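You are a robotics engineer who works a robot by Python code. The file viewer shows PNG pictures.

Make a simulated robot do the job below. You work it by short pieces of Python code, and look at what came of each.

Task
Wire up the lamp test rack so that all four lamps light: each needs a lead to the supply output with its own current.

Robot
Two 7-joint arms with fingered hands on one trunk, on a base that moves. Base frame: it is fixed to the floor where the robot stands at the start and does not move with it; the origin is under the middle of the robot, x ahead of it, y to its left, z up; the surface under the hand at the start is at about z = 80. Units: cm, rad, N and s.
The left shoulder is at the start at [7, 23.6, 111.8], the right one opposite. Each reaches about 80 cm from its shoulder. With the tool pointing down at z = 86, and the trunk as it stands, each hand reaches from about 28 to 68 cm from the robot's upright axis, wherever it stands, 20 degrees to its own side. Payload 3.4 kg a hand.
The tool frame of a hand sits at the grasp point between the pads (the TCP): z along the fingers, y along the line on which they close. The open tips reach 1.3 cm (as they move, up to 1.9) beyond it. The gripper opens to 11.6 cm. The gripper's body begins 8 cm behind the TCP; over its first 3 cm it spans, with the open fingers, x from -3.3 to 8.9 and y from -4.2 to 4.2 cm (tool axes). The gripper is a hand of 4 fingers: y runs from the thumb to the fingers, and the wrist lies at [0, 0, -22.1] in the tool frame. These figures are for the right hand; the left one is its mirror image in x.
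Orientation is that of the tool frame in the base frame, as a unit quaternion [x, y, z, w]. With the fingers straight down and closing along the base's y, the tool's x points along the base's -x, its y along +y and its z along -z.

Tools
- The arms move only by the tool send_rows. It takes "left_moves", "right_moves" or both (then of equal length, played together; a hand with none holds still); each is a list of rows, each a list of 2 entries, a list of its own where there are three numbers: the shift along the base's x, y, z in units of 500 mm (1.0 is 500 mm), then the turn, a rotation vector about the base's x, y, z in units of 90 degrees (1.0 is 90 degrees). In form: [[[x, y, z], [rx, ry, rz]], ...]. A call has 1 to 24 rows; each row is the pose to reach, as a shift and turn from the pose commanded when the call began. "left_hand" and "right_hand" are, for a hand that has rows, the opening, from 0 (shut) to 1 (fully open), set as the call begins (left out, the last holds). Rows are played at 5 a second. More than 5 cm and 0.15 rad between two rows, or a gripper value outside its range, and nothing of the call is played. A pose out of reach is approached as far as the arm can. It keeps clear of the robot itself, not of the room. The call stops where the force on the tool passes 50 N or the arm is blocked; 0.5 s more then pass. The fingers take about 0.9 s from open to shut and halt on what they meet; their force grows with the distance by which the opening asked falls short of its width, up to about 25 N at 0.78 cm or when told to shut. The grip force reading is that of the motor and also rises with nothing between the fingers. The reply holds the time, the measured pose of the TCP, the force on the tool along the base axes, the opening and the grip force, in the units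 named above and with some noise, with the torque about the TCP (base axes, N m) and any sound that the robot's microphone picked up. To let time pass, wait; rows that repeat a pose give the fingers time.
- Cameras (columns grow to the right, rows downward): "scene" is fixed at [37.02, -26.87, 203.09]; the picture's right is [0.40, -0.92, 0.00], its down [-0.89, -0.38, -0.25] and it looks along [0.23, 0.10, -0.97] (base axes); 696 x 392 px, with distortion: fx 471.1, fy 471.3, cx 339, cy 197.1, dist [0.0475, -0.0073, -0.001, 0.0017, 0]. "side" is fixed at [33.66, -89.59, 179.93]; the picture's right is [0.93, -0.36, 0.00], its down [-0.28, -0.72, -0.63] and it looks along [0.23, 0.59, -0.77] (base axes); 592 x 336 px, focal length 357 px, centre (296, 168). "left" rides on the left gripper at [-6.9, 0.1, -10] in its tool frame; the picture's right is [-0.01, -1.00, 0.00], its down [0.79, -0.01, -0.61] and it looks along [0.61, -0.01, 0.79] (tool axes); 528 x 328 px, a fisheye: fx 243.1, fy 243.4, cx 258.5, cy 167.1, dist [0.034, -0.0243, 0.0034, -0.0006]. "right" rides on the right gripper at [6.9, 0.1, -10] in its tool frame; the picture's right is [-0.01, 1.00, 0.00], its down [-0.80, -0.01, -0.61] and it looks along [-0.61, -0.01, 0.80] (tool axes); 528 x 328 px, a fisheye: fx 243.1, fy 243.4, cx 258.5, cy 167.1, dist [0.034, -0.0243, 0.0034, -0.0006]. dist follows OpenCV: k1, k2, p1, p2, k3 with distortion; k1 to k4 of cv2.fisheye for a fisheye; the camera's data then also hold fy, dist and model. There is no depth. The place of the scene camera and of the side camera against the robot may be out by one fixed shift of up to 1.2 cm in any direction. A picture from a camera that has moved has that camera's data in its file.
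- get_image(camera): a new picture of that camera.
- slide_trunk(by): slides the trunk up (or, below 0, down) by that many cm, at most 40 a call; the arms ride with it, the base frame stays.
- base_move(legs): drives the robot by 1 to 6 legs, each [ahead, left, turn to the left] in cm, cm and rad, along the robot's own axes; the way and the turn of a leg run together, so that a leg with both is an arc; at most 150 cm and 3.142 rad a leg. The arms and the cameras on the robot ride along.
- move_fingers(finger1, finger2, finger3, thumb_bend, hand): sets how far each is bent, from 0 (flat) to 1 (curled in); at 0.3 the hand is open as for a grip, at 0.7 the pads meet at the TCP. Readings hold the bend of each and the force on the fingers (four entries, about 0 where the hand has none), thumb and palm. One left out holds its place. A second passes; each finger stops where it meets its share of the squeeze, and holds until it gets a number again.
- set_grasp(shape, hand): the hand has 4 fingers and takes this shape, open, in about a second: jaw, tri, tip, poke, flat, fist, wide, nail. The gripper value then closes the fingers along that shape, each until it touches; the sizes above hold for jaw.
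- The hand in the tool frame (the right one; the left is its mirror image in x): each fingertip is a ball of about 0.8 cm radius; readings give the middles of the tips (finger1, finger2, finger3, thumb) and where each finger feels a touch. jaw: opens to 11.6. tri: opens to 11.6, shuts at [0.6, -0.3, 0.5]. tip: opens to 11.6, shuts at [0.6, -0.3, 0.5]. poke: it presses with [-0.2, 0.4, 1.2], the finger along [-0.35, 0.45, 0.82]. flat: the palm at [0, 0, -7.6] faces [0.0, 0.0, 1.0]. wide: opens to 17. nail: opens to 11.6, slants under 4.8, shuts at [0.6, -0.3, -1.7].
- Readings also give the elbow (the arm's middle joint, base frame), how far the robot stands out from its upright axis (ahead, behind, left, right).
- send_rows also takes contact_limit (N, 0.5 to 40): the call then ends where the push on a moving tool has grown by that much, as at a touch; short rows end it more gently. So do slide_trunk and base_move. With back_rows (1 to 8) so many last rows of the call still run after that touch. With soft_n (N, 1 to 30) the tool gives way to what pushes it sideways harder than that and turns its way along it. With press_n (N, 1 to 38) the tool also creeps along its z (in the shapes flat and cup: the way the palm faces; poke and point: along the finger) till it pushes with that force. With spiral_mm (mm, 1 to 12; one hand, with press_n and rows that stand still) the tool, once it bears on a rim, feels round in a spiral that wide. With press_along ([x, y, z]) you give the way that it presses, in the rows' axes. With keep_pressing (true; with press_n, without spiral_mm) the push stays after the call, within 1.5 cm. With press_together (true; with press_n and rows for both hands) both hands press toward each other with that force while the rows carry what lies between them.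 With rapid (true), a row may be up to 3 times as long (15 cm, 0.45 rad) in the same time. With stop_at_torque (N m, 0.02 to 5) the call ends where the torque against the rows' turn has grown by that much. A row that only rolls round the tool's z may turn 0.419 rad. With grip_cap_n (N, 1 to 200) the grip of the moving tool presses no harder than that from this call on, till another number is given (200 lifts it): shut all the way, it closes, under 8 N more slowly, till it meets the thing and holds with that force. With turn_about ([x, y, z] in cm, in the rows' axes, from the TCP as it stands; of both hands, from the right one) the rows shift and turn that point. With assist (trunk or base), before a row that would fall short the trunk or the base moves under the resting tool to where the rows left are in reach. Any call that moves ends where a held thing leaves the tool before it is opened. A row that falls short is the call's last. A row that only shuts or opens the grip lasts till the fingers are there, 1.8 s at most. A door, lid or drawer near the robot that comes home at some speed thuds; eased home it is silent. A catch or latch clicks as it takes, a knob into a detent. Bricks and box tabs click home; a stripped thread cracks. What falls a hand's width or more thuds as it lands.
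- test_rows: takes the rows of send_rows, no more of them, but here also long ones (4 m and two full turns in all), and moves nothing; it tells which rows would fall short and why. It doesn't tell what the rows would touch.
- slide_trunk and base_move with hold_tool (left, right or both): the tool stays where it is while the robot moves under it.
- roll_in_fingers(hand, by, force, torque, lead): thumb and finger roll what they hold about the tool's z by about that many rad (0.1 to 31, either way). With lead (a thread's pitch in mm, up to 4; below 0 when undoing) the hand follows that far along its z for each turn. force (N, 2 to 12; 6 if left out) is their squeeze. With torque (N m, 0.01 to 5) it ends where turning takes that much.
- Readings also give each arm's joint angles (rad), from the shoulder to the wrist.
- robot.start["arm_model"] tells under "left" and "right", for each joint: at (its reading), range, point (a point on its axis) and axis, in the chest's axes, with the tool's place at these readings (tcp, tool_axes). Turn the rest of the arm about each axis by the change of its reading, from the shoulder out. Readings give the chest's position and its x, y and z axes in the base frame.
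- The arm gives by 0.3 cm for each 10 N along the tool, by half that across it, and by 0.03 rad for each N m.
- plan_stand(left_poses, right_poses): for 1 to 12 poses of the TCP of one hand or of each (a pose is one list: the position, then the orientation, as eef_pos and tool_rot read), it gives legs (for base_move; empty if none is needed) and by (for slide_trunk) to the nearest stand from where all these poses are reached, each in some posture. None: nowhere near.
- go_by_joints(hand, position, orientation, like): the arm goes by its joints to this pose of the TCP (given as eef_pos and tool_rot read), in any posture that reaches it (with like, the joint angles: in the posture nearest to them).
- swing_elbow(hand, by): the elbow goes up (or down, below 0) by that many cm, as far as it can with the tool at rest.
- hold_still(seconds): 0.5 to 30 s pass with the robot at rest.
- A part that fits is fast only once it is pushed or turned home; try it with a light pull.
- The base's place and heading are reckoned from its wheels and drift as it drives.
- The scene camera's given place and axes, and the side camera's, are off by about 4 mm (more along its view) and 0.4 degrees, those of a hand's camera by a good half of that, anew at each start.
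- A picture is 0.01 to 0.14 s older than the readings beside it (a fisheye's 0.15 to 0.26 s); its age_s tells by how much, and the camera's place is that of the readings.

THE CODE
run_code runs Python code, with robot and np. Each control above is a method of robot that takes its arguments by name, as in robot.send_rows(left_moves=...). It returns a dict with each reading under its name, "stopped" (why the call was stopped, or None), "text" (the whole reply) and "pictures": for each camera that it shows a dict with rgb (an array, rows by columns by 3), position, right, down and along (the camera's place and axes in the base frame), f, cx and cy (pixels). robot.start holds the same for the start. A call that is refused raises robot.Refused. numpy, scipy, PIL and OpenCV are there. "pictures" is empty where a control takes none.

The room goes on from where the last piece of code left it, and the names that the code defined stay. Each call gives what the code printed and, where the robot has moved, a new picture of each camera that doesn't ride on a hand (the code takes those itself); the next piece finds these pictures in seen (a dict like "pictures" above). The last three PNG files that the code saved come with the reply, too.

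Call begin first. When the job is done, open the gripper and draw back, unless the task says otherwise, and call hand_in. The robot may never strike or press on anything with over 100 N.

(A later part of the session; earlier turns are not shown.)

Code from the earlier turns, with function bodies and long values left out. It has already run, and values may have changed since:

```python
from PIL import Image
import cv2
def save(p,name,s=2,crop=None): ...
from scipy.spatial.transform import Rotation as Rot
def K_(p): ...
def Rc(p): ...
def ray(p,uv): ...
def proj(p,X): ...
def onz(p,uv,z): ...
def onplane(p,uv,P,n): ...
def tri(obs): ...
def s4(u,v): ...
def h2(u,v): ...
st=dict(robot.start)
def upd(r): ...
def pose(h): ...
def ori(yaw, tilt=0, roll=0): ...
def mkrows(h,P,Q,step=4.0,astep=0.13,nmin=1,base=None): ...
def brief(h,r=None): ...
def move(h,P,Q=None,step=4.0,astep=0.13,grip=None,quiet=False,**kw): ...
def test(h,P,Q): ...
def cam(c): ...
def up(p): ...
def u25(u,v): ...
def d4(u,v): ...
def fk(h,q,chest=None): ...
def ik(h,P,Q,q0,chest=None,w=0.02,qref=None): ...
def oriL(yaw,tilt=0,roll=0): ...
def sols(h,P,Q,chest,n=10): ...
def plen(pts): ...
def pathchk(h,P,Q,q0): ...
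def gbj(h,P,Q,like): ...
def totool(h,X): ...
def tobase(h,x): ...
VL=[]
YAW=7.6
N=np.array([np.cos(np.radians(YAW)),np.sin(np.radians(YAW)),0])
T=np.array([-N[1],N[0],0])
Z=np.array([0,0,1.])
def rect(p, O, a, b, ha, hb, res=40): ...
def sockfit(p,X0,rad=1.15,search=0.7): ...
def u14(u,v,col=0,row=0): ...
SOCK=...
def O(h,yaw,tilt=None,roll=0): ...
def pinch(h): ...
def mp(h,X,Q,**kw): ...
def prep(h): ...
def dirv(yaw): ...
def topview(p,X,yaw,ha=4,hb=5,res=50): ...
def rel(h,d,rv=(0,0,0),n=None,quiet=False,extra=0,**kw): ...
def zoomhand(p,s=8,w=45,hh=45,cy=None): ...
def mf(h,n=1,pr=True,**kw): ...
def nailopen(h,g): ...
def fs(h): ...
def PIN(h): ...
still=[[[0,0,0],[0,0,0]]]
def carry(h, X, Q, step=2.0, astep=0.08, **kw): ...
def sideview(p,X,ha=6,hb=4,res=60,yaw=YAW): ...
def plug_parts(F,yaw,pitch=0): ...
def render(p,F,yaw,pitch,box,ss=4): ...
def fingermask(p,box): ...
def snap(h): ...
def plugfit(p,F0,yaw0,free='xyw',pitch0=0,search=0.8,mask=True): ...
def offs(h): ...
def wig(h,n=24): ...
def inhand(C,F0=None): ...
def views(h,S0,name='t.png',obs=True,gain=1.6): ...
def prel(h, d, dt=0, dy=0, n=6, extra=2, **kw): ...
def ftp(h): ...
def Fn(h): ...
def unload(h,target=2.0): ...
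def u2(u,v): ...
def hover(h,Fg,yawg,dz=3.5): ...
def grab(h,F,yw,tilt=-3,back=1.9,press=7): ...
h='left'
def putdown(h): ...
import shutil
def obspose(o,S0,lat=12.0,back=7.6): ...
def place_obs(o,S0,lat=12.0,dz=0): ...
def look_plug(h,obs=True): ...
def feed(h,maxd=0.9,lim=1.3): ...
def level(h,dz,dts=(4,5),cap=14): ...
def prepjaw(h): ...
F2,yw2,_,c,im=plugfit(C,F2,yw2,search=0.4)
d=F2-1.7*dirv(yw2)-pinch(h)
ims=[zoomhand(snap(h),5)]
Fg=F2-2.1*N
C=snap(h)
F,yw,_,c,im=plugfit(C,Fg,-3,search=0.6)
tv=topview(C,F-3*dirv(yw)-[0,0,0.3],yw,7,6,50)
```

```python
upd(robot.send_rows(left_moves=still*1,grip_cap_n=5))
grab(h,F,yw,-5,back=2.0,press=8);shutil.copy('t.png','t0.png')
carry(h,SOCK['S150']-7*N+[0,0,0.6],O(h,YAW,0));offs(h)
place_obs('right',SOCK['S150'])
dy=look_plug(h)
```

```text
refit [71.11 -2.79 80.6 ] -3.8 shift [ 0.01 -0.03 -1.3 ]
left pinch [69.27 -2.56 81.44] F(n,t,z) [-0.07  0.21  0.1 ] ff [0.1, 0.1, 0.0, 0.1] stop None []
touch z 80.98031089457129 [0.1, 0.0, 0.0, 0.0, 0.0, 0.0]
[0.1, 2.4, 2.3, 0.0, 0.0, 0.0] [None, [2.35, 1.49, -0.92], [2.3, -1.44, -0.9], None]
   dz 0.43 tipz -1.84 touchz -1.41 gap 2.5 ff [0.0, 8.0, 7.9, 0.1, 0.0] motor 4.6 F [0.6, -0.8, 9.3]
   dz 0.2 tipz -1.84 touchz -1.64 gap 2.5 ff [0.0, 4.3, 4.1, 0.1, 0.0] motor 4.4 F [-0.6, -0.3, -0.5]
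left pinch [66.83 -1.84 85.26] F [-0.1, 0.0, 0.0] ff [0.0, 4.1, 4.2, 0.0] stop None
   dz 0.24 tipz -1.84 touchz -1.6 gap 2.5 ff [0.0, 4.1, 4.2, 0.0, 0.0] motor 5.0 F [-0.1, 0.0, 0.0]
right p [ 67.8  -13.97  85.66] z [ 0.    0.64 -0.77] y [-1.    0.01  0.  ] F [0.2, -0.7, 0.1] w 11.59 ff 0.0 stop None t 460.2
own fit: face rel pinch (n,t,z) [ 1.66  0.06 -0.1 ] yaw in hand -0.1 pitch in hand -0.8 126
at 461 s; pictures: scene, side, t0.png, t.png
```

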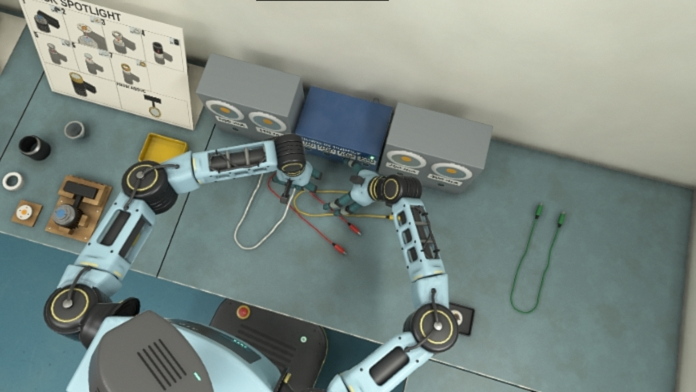

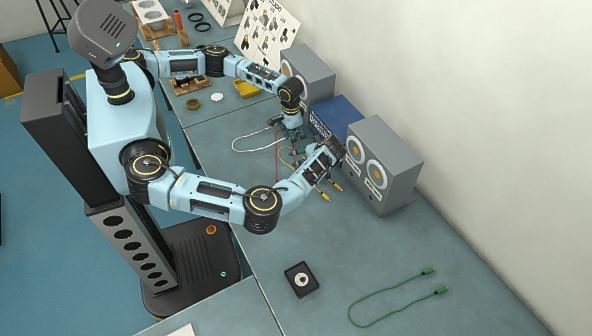

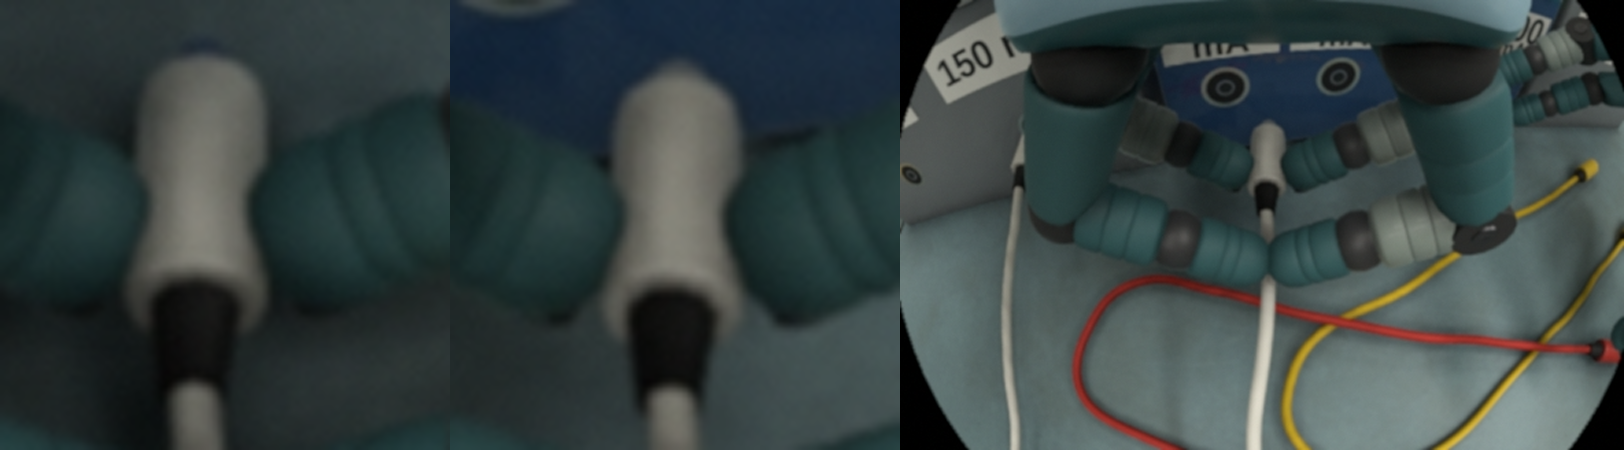

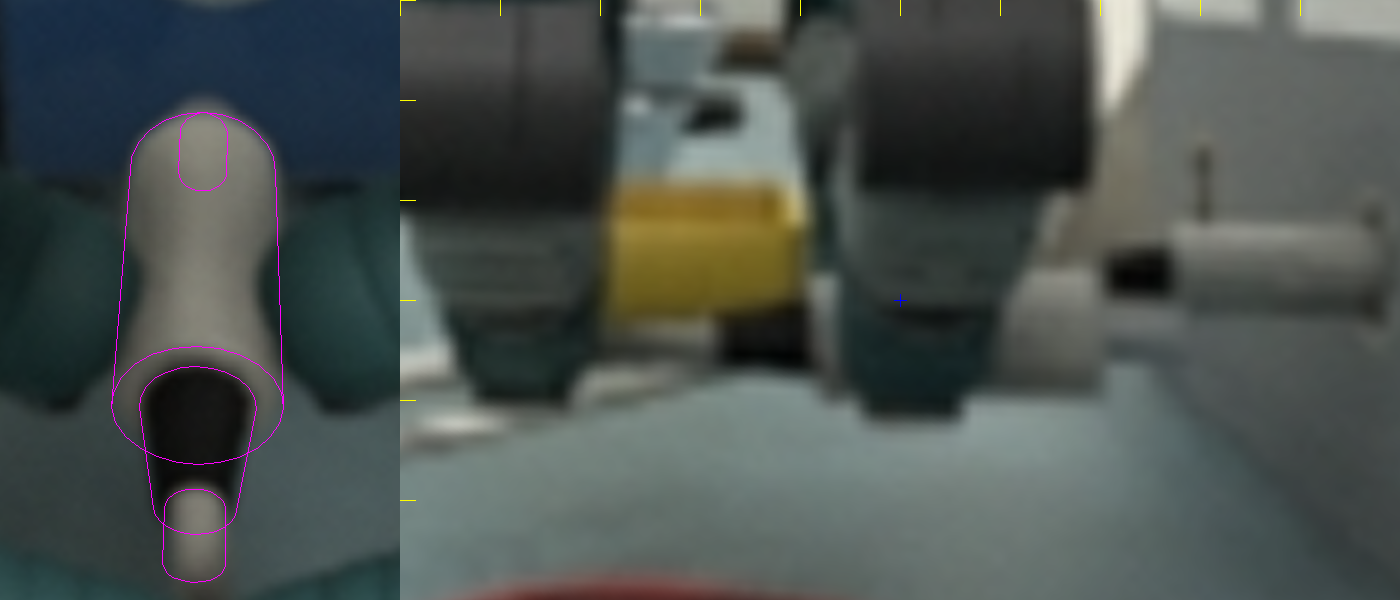

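```python
carry(h,SOCK['S150']-3.3*N-0.08*T+[0,0,0.08],O(h,YAW-dy,3.5),step=0.8)
upd(robot.send_rows(left_moves=still*5,left_hand=0.0,grip_cap_n=14));offs(h)
C,Ob=views(h,SOCK['S150']);offs(h)
```

```text
left pinch [70.66 -1.53 84.62] F [1.3, -0.2, 0.3] ff [0.0, 4.1, 4.2, 0.0] stop None
   dz 0.21 tipz -1.82 touchz -1.6 gap 2.23 ff [0.0, 10.9, 10.5, 0.0, 0.1] motor 14.0 F [-0.7, 0.1, 0.3]
socket in own cam [73.85 -0.85 84.55] 0.57 pinch rel (n,t,z) [-3.23 -0.21  0.09] meanF [-0.01, 0.28, -0.03]
   dz 0.21 tipz -1.82 touchz -1.61 gap 2.23 ff [0.0, 10.9, 10.5, 0.0, 0.0] motor 14.2 F [-0.1, 0.5, 0.0]
at 464 s; pictures: scene, side, t.png
```

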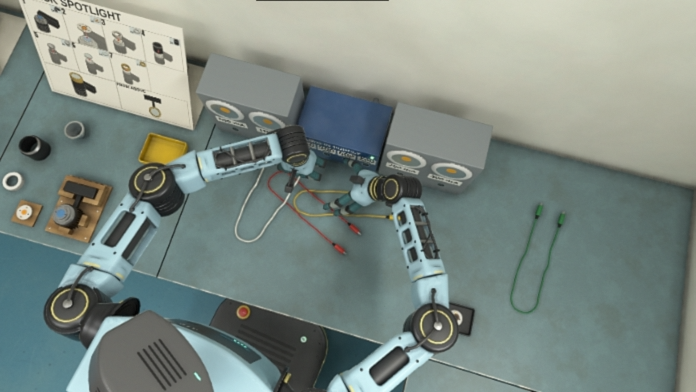

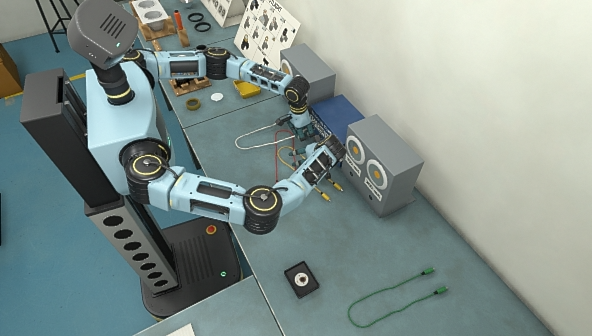

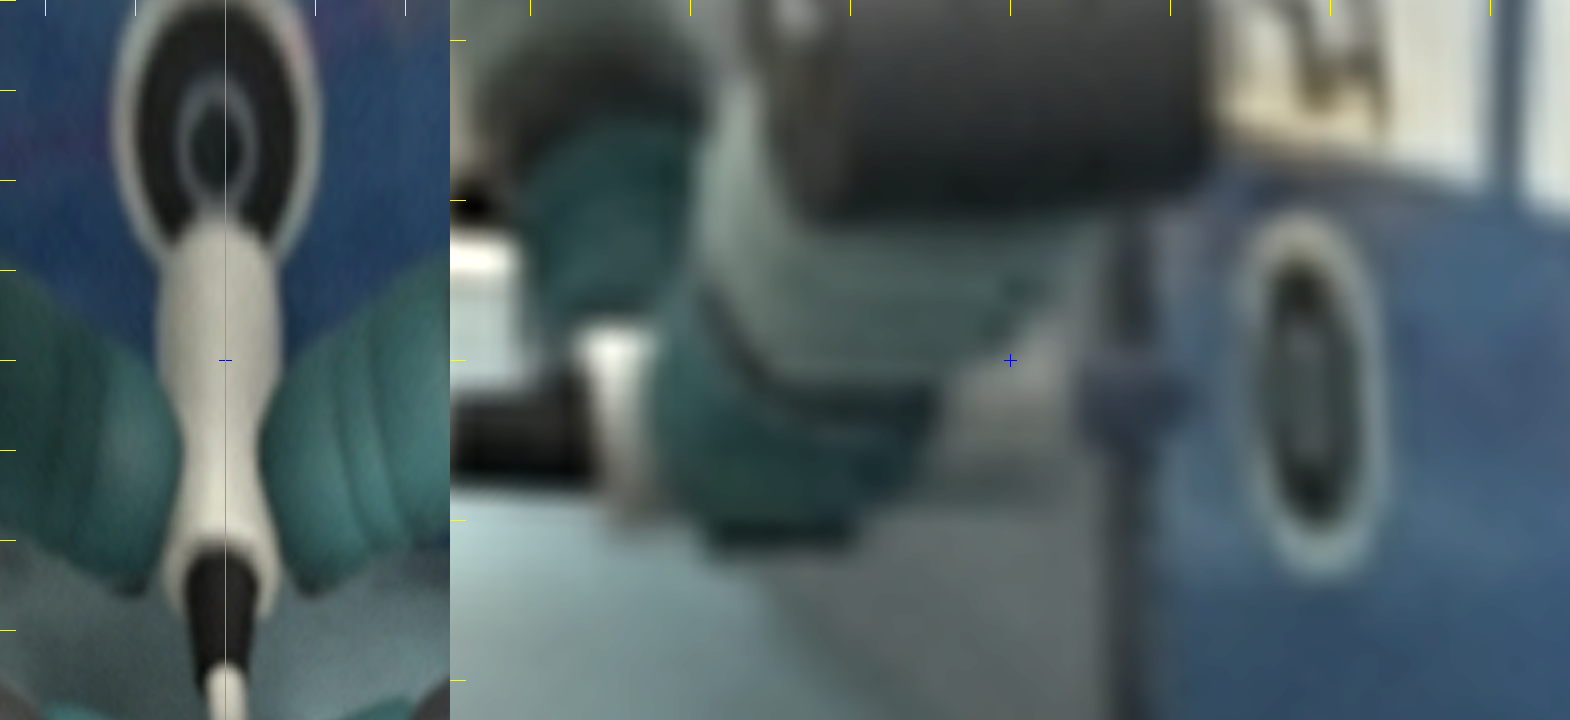

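```python
def push(h,rise=0.15,dt=0,maxf=15,maxd=1.5,step=0.15):
    tot=0;snapped=False;risen=0;tilted=0
    while tot<maxd:
        dz=min(rise-risen,rise/3) if rise else 0;risen+=dz
        ddt=min(dt-tilted,dt/3) if dt else 0;tilted+=ddt
        p,q=pose(h);off=q.apply(PIN(h));rv=-T*np.radians(ddt)
        sh=step*N+dz*Z+off-Rot.from_rotvec(rv).apply(off)
        rows=[[list(sh*f/50),list(rv*f/(np.pi/2))] for f in(0.5,1,1,1)]
        r=upd(robot.send_rows(**{h+'_moves':rows}));tot+=step
        Fm=np.array(st[h+'_mean force']);M=np.array(st[h+'_torque'])*100+np.cross(pose(h)[0]-pinch(h),Fm)
        ff=st[h+'_finger forces'][1:3]
        print(round(tot,2),'F',np.array([Fm@v for v in(N,T,Z)]),'Mt',round(M@T,1),'ff',ff,'motor',st[h+'_finger_force'],r.get('heard'),r['stopped'])
        if r.get('heard'): snapped=True;break
        if Fn(h)<-maxf or r['stopped'] or min(ff)<5 or abs(M@T)>25: break
    return snapped
prel(h,0.6*N+0.02*T,n=2,extra=1)
feed(h,maxd=0.6)
ok=push(h,rise=0.15,dt=2)
C,Ob=views(h,SOCK['S150']);offs(h)
```

```text
left pinch [71.26 -1.23 84.56] F(n,t,z) [ 0.22  0.17 -0.2 ] ff [0.0, 10.9, 10.5, 0.0] stop None []
fed 0.3 [-0.3, -0.7, -1.4]
   F [-1.38 -0.36 -0.43] M about pinch (Ncm) [-1.66  1.95  2.62] tilt 3.8
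0.15 F [-2.96 -0.39 -0.66] Mt 2.6 ff [10.8, 10.3] motor 13.7 None None
0.3 F [-4.36  0.58 -0.9 ] Mt -1.5 ff [10.9, 10.7] motor 13.7 None None
0.45 F [-5.8   0.35 -0.82] Mt 2.4 ff [10.4, 11.2] motor 13.9 None None
0.6 F [-7.93  0.18 -0.67] Mt 4.9 ff [10.9, 11.2] motor 13.9 None None
0.75 F [-10.28   0.08  -0.45] Mt 1.2 ff [11.0, 11.2] motor 14.0 None None
0.9 F [-11.76   0.09  -0.48] Mt -0.3 ff [11.2, 11.7] motor 13.9 None None
1.05 F [-9.21  0.6  -0.28] Mt 4.2 ff [11.0, 11.5] motor 14.3 snap None
socket in own cam [73.85 -0.85 84.55] 0.46 pinch rel (n,t,z) [-1.53 -0.17  0.29] meanF [-8.93, -0.47, 0.07]
   dz 0.12 tipz -1.82 touchz -1.7 gap 2.23 ff [0.0, 11.0, 11.4, 0.0, 0.1] motor 13.5 F [-8.5, 0.0, -0.4]
at 475 s; pictures: scene, side, t.png
```

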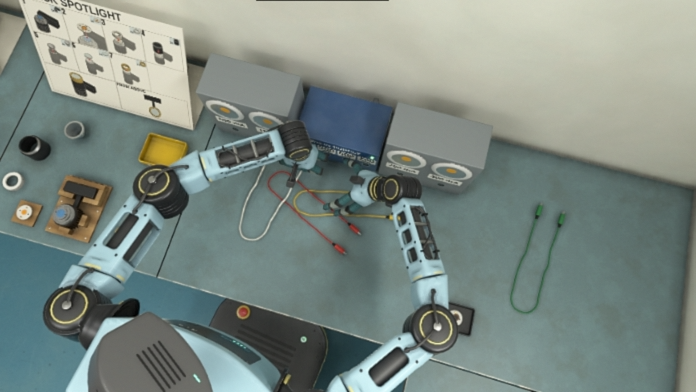

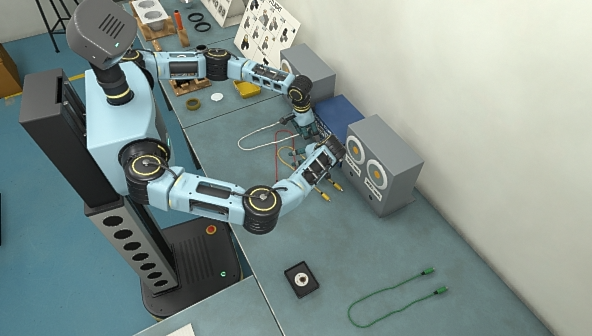

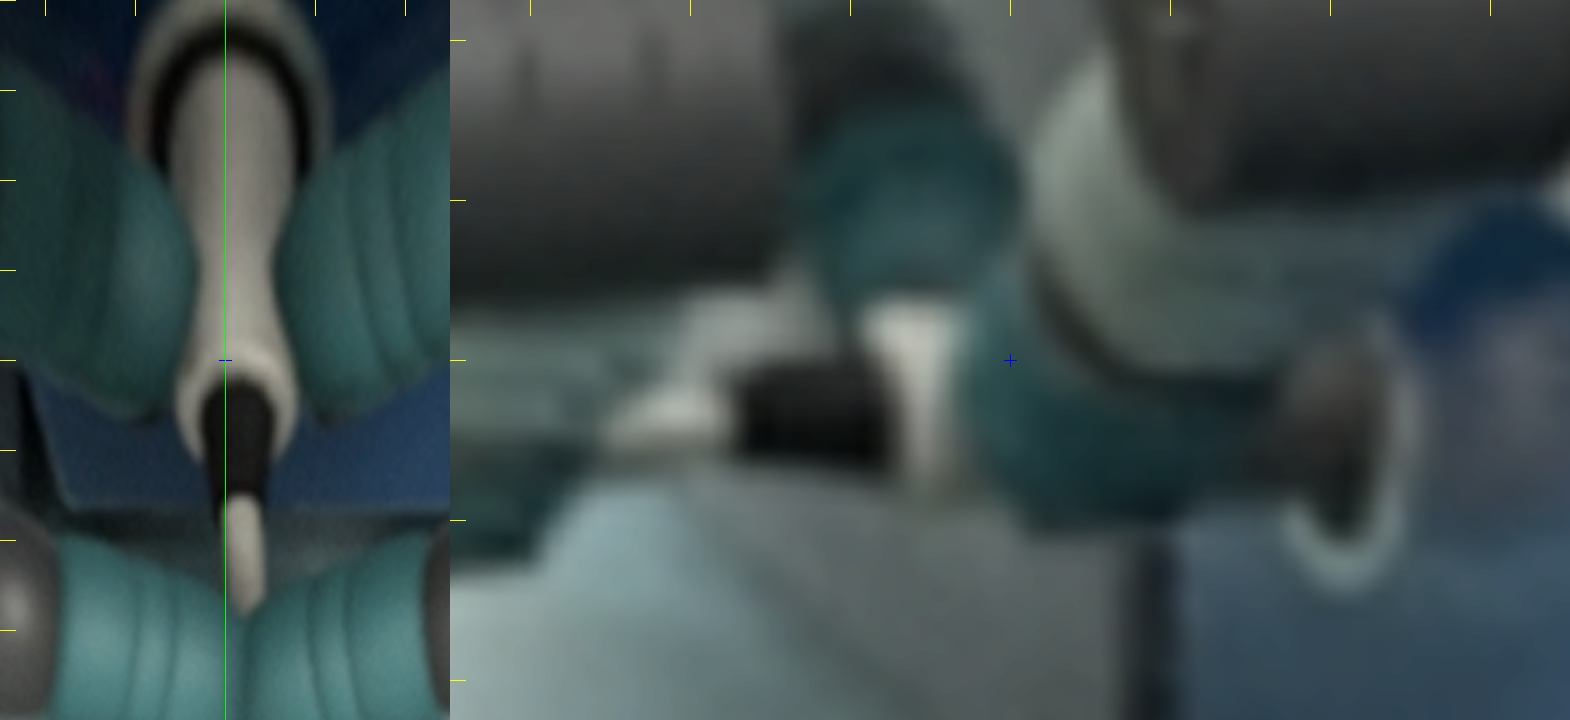

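```python
def finish(h,op=0.17):
    prel(h,0.1*N,n=1);ftp(h)
    unload(h)
    upd(robot.send_rows(**{h+'_moves':still*4,h+'_hand':op},grip_cap_n=5));print('open',st[h+'_finger forces'],st[h+'_ft_force'])
    q=pose(h)[1];upv=-q.apply([0,0,1])
    rel(h,2.5*upv-0.4*N,n=4,quiet=True);rel(h,[0,0,2]-4*N,n=3)
finish(h)
C=snap(h);Ob=snap('right');save(np.hstack([up(C),up(Ob)]),'l.png',1.5)
Image.fromarray(sideview(Ob,SOCK['S150']-1.5*N,3.5,2.25,160)).save('t.png')
```

```text
left pinch [72.4  -1.2  84.84] F(n,t,z) [-10.82   0.54   0.2 ] ff [0.1, 11.2, 12.1, 0.0] stop None []
   F [-10.43   0.29   0.54] M about pinch (Ncm) [ 0.16  2.9  -0.58] tilt 5.5
left pinch [72.35 -1.22 84.86] F(n,t,z) [-4.33  1.59 -1.1 ] ff [0.0, 10.5, 11.5, 0.1] stop None []
left pinch [72.28 -1.06 84.79] F(n,t,z) [ 3.19 -0.32 -0.6 ] ff [0.0, 11.1, 10.4, 0.0] stop None []
   F [ 1.56  0.34 -0.99] M about pinch (Ncm) [ 3.96  4.94 -1.57] tilt 5.4
open [0.0, 0.0, 0.1, 0.1, 0.0, 0.0] [-0.5, 0.8, -0.2]
left pinch [67.53 -1.73 89.17] F [0.1, -0.1, -0.1] ff [0.0, 0.2, 0.1, 0.0, 0.1, 0.0] stop None
at 482 s; pictures: scene, side, l.png, t.png
```

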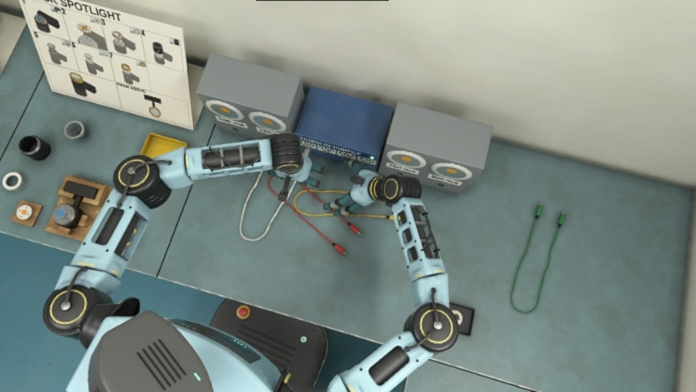

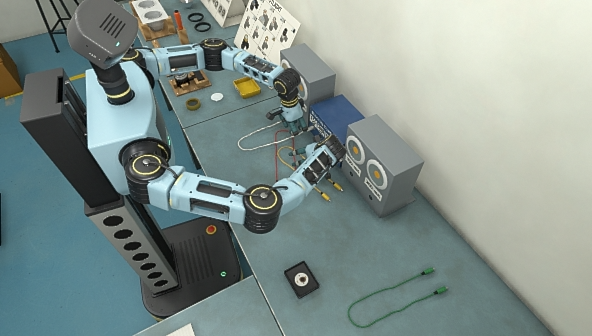

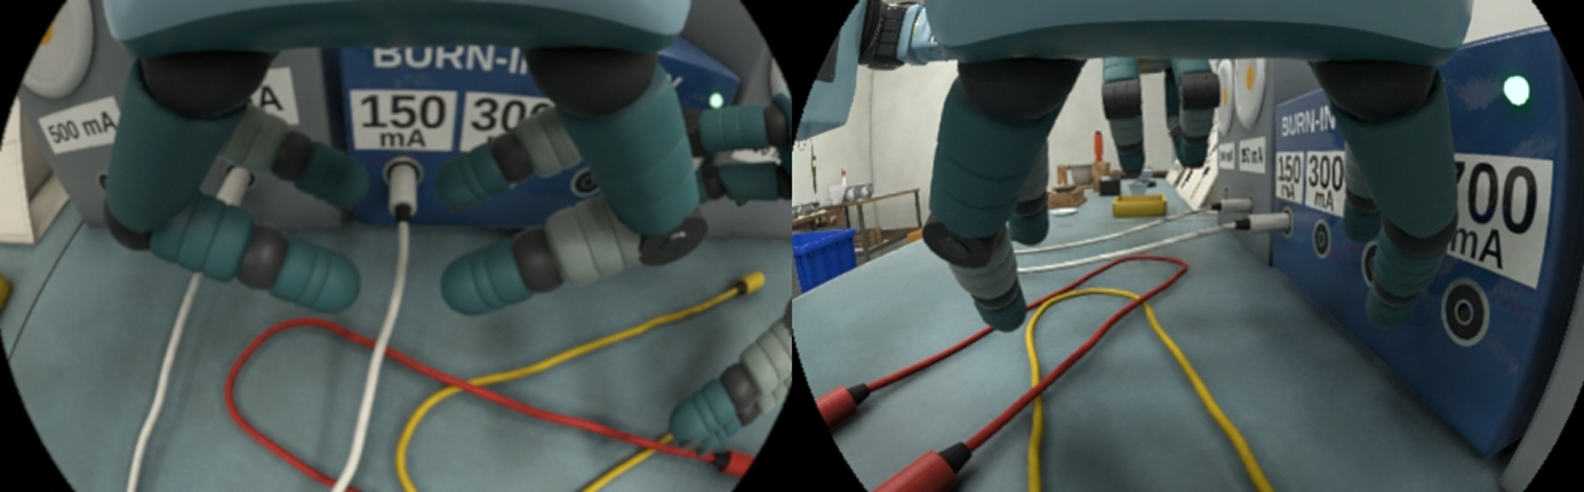

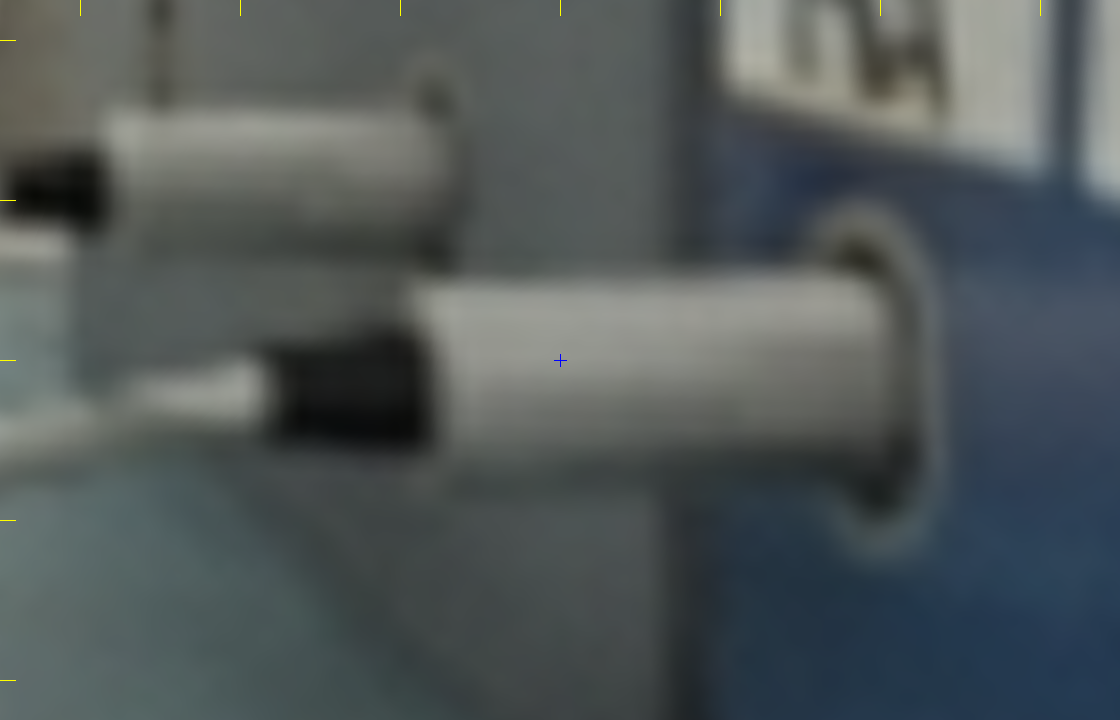

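```python
move('right',[60,-32,96],O('right',YAW+60,35),quiet=True)
move('left',[56,8,96],O('left',YAW,30),quiet=True)
upd(robot.set_grasp(shape='wide',hand='left'))
C=snap('left');save(up(C),'l.png',2)
```

```text
at 488 s; pictures: scene, side, l.png
```

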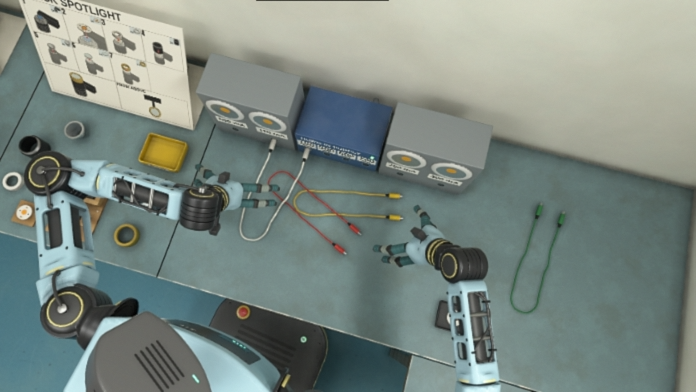

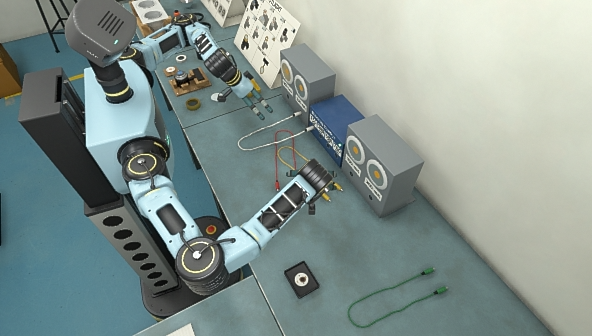

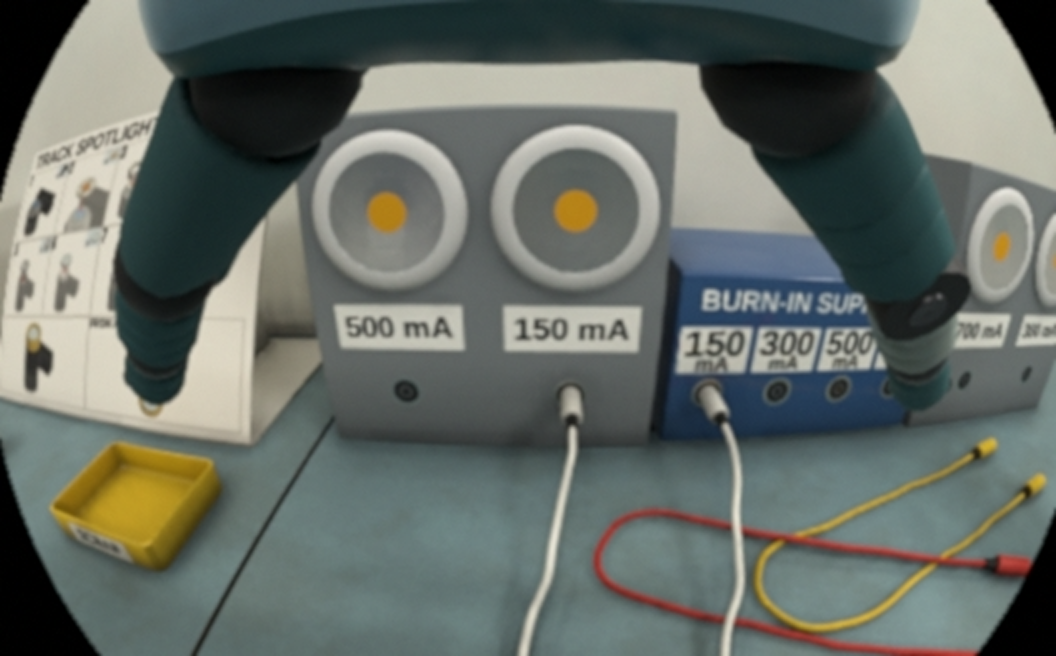

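```python
upd(robot.hold_still(seconds=10))
C2=snap('left')
mid=(SOCK['L150']+SOCK['L500'])/2
a=rect(C2,mid+[0,0,7],-T,-Z,13,12,35)
S2=cam('scene');D2=cam('side')
b=cv2.resize(S2['rgb'][85:175,190:400],None,fx=4.3,fy=4.3,interpolation=cv2.INTER_CUBIC)
Image.fromarray(a).save('t.png');Image.fromarray(b).save('s.png')
for k in('L500','L150'):
    u=proj(C2,SOCK[k]+[0,0,11.6]).astype(int);print(k,C2['rgb'][u[1]-2:u[1]+3,u[0]-2:u[0]+3].reshape(-1,3).mean(0))
```

```text
L500 [185.4  132.96  23.52]
L150 [190.24 136.32  24.32]
at 498 s; pictures: scene, side, t.png, s.png
```

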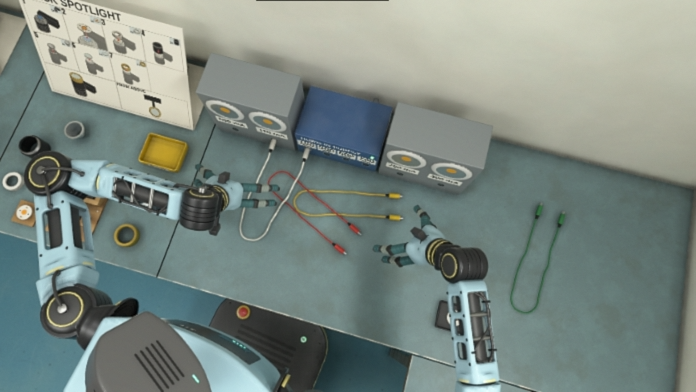

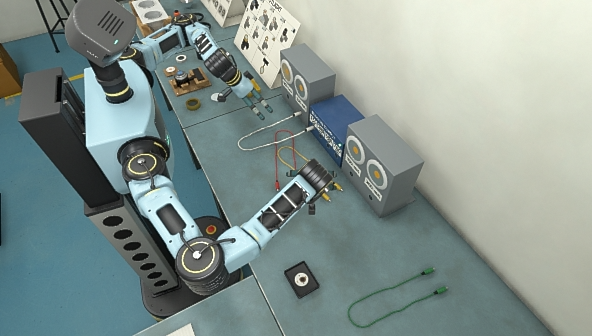

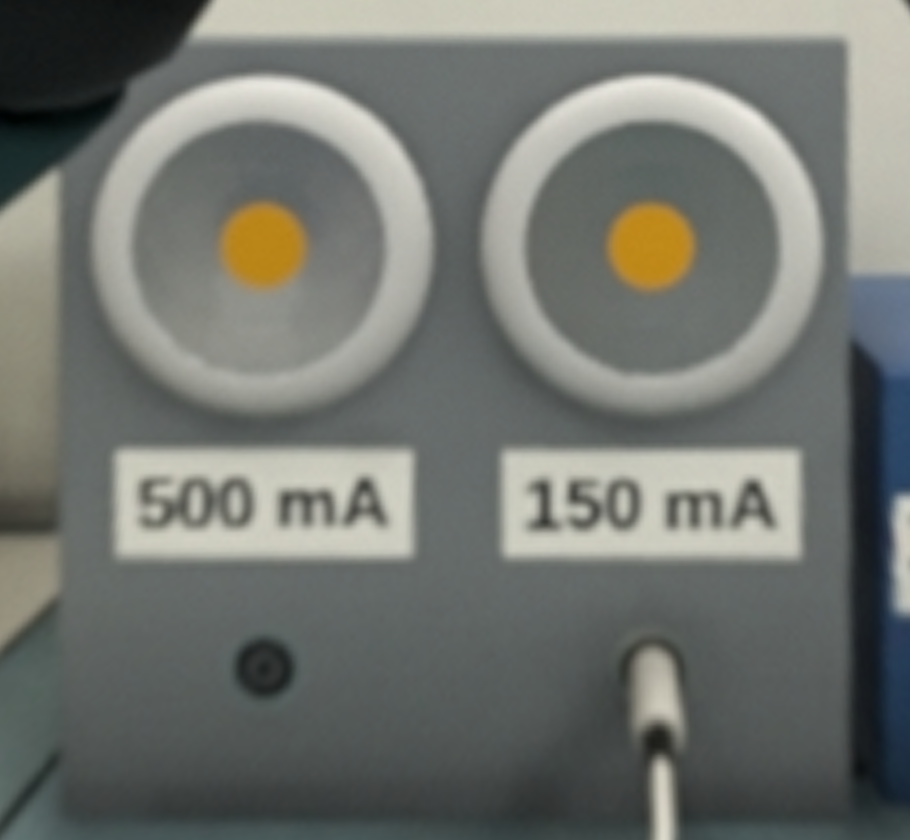

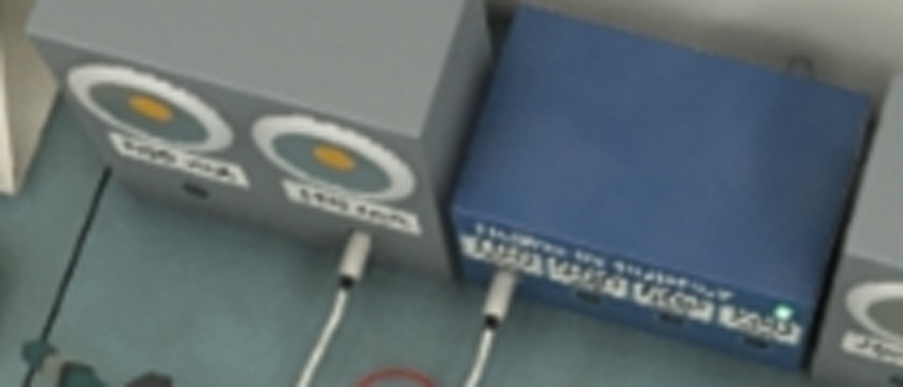

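```python
nailopen('left',0.2)
move('left',[52,16,98],O('left',-30,15),quiet=True)
move('right',[56,-30,97],O('right',YAW,20),quiet=True)
r=upd(robot.base_move(legs=[[5,-8,0]]));print(r['stopped'],st['robot x, y, heading'],st['chest position']);brief('left');brief('right')
VR=[]
for P in ([63,-34,92],[69,-39,87],[69,-29,87.5],[66,-20,88]):
    move('right',P,ori(YAW,24),quiet=True);VR.append(snap('right'))
ims=[up(p) for p in VR]
save(np.vstack([np.hstack(ims[0:2]),np.hstack(ims[2:4])]),'r.png',1.4)
g=dict(S300=SOCK['S300'],S500=SOCK['S500'],S700=SOCK['S500']-5.4*T,L700=SOCK['S500']-14.85*T,L300=SOCK['S500']-25.85*T)
for k,X in g.items():
    obs=[]
    for i,p in enumerate(VR):
        Xs,uv,c=sockfit(p,X,search=0.8)
        if 0.002<c<0.15: obs.append((p,uv));print('  ',k,i,Xs,round(c,2))
    if len(obs)>1: print(k,'==>',*tri(obs))
```

```text
[[-1.92, 2.04, -1.71], [1.89, 1.91, -1.8], [1.94, -1.93, -1.7], [-1.9, -2.05, -1.72]] [0.67, 0.67, 0.66, 0.48]
None [17.1, -12.94, 0.003] [17.11, -12.87, 112.8]
left p [57.2   8.06 98.03] z [ 0.23 -0.14 -0.96] y [-0.5  -0.86  0.  ] F [0.1, 0.6, 0.0] w 2.28 ff 0.1 stop None t 508.7
right p [ 60.86 -37.94  97.03] z [ 0.34  0.04 -0.94] y [-0.14  0.99 -0.  ] F [0.0, -1.5, 1.0] w 11.59 ff 0.2 stop None t 508.7
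   S300 1 [74.65 -6.95 84.5 ] 0.14
   S300 2 [74.63 -6.8  84.49] 0.08
S300 ==> [74.89 -6.43 84.35] [array([ 0. , -0.1]), array([-0. ,  0.2])]
   S500 1 [ 75.33 -12.17  84.51] 0.07
   S500 3 [ 75.31 -11.97  84.43] 0.04
S500 ==> [ 75.48 -11.89  84.39] [array([ 0. , -0.3]), array([-0. ,  0.4])]
   S700 3 [ 76.01 -17.26  84.41] 0.03
   L700 0 [ 77.25 -26.54  84.35] 0.02
   L700 2 [ 77.25 -26.57  84.45] 0.01
   L700 3 [ 77.25 -26.52  84.4 ] 0.01
L700 ==> [ 77.3  -26.54  84.38] [array([-0.1,  0.4]), array([ 0.2, -0.5]), array([-0.1, -0. ])]
   L300 0 [ 78.7  -37.42  84.31] 0.02
   L300 1 [ 78.69 -37.31  84.44] 0.01
L300 ==> [ 78.07 -37.39  84.68] [array([-0.1,  0.3]), array([ 0.1, -0.4])]
at 516 s; pictures: scene, side, r.png
```

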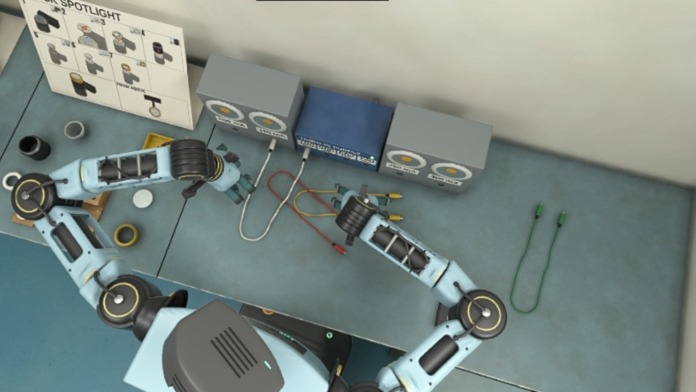

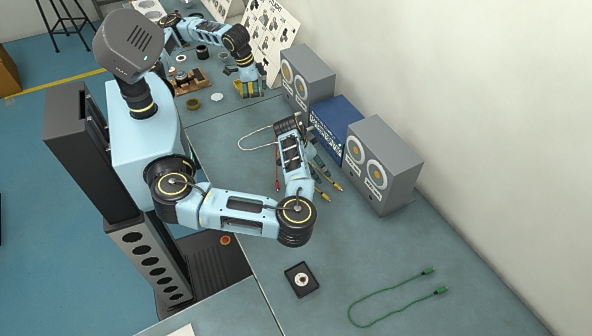

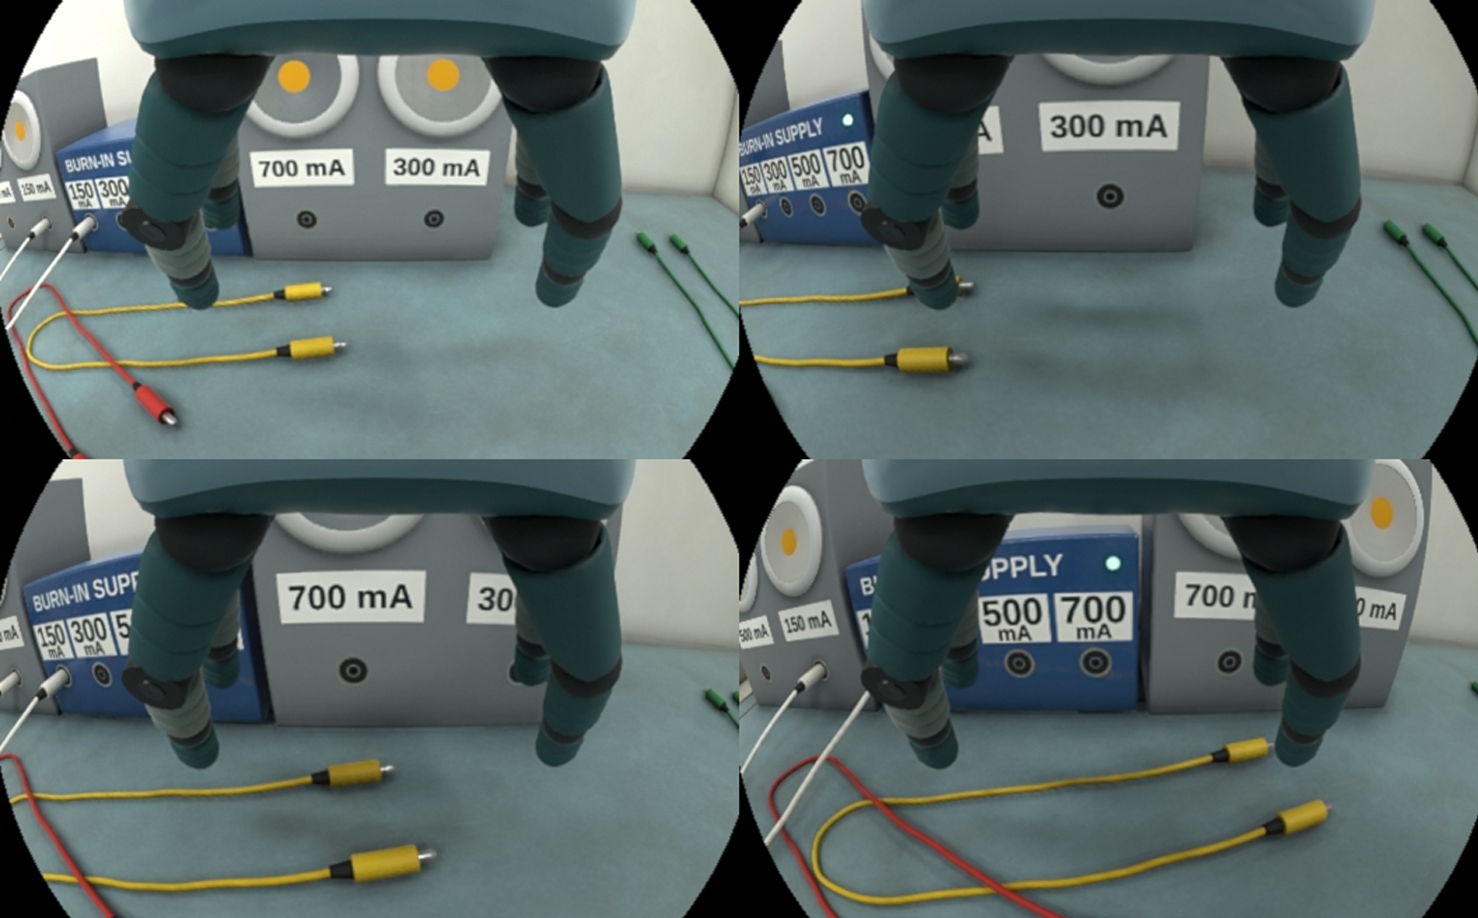

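```python
SOCKR=dict(S300=np.array([74.7,-6.5,84.4]),S500=np.array([75.4,-11.95,84.4]),S700=np.array([76.05,-17.26,84.4]),L700=np.array([77.3,-26.54,84.4]),L300=np.array([78.74,-37.35,84.4]))
h='right'
move(h,[62,-22,92],ori(YAW,10),quiet=True)
upd(robot.send_rows(right_moves=still*1,grip_cap_n=200))
nailopen(h,0.2)
upd(robot.send_rows(right_moves=still*1,grip_cap_n=5))
F,yw=hover(h,[58.8,-23.3],-106)
```

```text
[[1.91, 1.92, -1.72], [-1.95, 2.02, -1.75], [-1.89, -1.85, -1.77], [1.83, -1.96, -1.71]] [0.67, 0.67, 0.67, 0.48]
plug face [ 59.35 -22.06  80.61] yaw -109.0 cost 755 joints [1.236, 0.536, -1.452, 1.815, 1.274, -1.588, 1.538] stop None
at 526 s; pictures: scene, side, t.png
```

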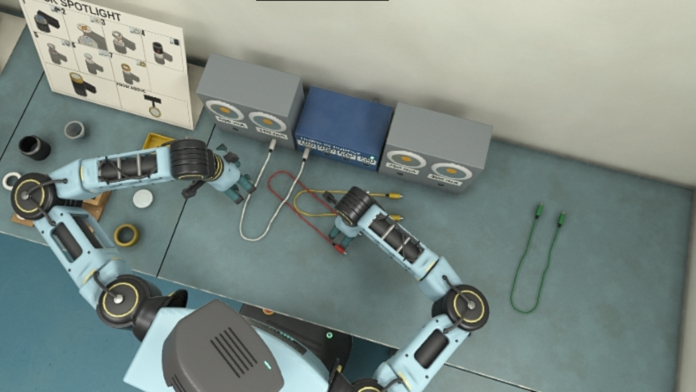

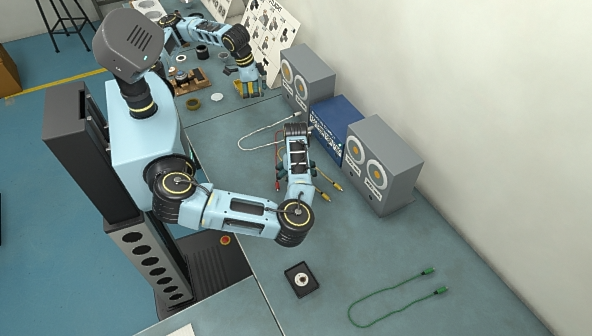

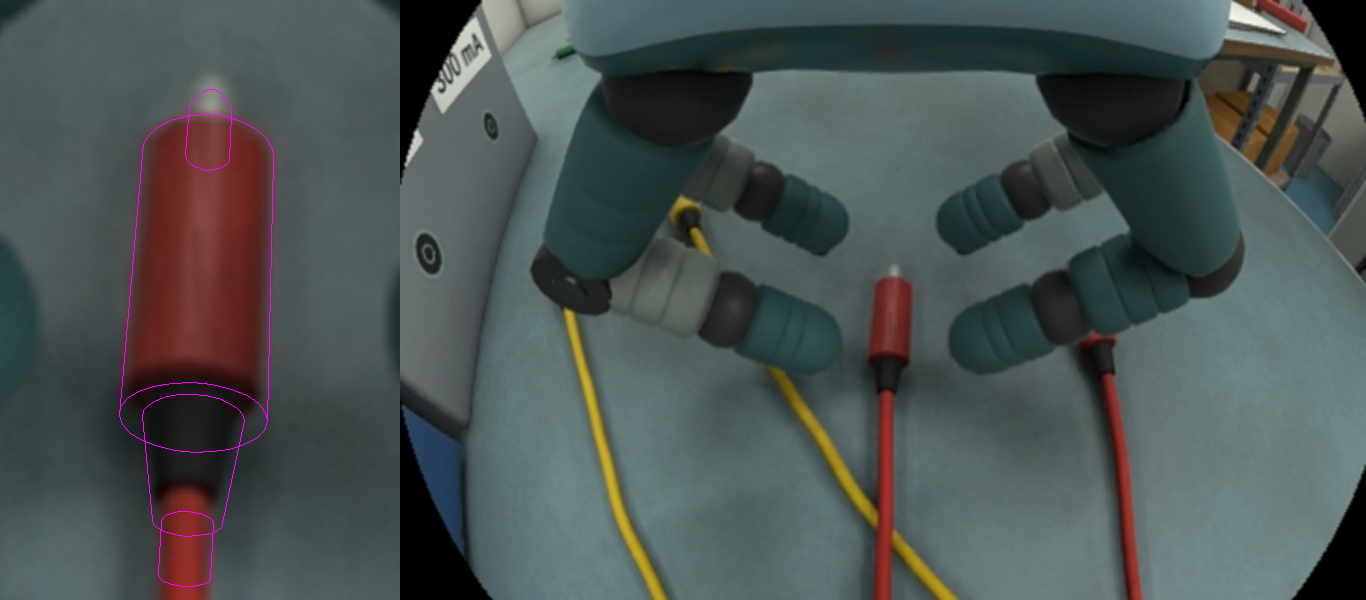

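```python
for p in VR+VL+[C,C2]:
    P,Q=p['tcp'];print(p['hand'],Q.inv().apply(p['position']-P),np.round(Q.inv().apply(p['along']),4).tolist())
print('VR cmd vs read')
for p,P in zip(VR,([63,-34,92],[69,-39,87],[69,-29,87.5],[66,-20,88])): print(p['tcp'][0]-P)
```

```text
right [ 7.05  0.06 -9.98] [-0.6045, -0.0069, 0.7966]
right [ 6.98  0.11 -9.98] [-0.6044, -0.005, 0.7966]
right [ 7.02  0.01 -9.95] [-0.605, -0.003, 0.7963]
right [ 7.11 -0.15 -9.88] [-0.6066, -0.0045, 0.7951]
left [ -7.01  -0.21 -10.09] [0.6063, -0.0039, 0.7952]
left [ -6.82  -0.11 -10.07] [0.6052, -0.0036, 0.7961]
left [-6.85  0.   -9.98] [0.6057, -0.0041, 0.7956]
left [ -6.92  -0.03 -10.04] [0.6059, -0.0056, 0.7955]
left [ -6.9    0.03 -10.24] [0.607, -0.0039, 0.7947]
left [-6.89 -0.08 -9.99] [0.607, -0.0051, 0.7946]
left [-6.89 -0.08 -9.98] [0.607, -0.0051, 0.7946]
VR cmd vs read
[ 0.   -0.33 -0.33]
[0.01 0.07 0.21]
[0.16 0.   0.11]
[-0.08  0.2   0.09]
at 526 s; pictures: none, as the robot has not moved
```

```python
def toolaxes(ps):
    return np.mean([p['tcp'][1].inv().as_matrix()@Rc(p) for p in ps],0)
MOUNT=dict(left=np.array([-6.9,-0.05,-10.0]),right=np.array([6.95,0.05,-10.0]))
AX=dict(left=toolaxes(VL+[C,C2]),right=toolaxes(VR))
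def fixcam(p):
    P,Q=p['tcp'];h=p['hand'];q=dict(p);q['position']=P+Q.apply(MOUNT[h]);A=Q.as_matrix()@AX[h]
    q['right'],q['down'],q['along']=A[:,0],A[:,1],A[:,2];return q
def tipoverlay(p):
    P,Q=p['tcp'];sc=5;im=cv2.resize(p['rgb'],None,fx=sc,fy=sc,interpolation=cv2.INTER_CUBIC)
    for t in p['tips']:
        X=P+Q.apply(t);d=X-p['position'];d/=np.linalg.norm(d);u=np.cross(d,Z);u/=np.linalg.norm(u);v=np.cross(d,u)
        th=np.linspace(0,2*np.pi,40);uv=proj(p,X+0.8*(np.cos(th)[:,None]*u+np.sin(th)[:,None]*v))
        cv2.polylines(im,[((uv+.5)*sc-.5).astype(np.int32)],True,(255,255,0),1)
    return im[110*sc:240*sc,185*sc:335*sc][::-1,::-1].copy()
Ar=snap('right');Al=snap('left')
Image.fromarray(np.hstack([tipoverlay(fixcam(Al)),tipoverlay(fixcam(Ar))])).save('t.png');print(Al['tips'],Ar['tips'])
```

```text
[[-1.92  2.04 -1.71]
 [ 1.89  1.91 -1.8 ]
 [ 1.94 -1.93 -1.7 ]
 [-1.9  -2.05 -1.72]] [[ 1.91  1.92 -1.72]
 [-1.95  2.02 -1.75]
 [-1.94 -2.04 -1.73]
 [ 1.83 -1.96 -1.71]]
at 527 s; pictures: scene, side, t.png
```

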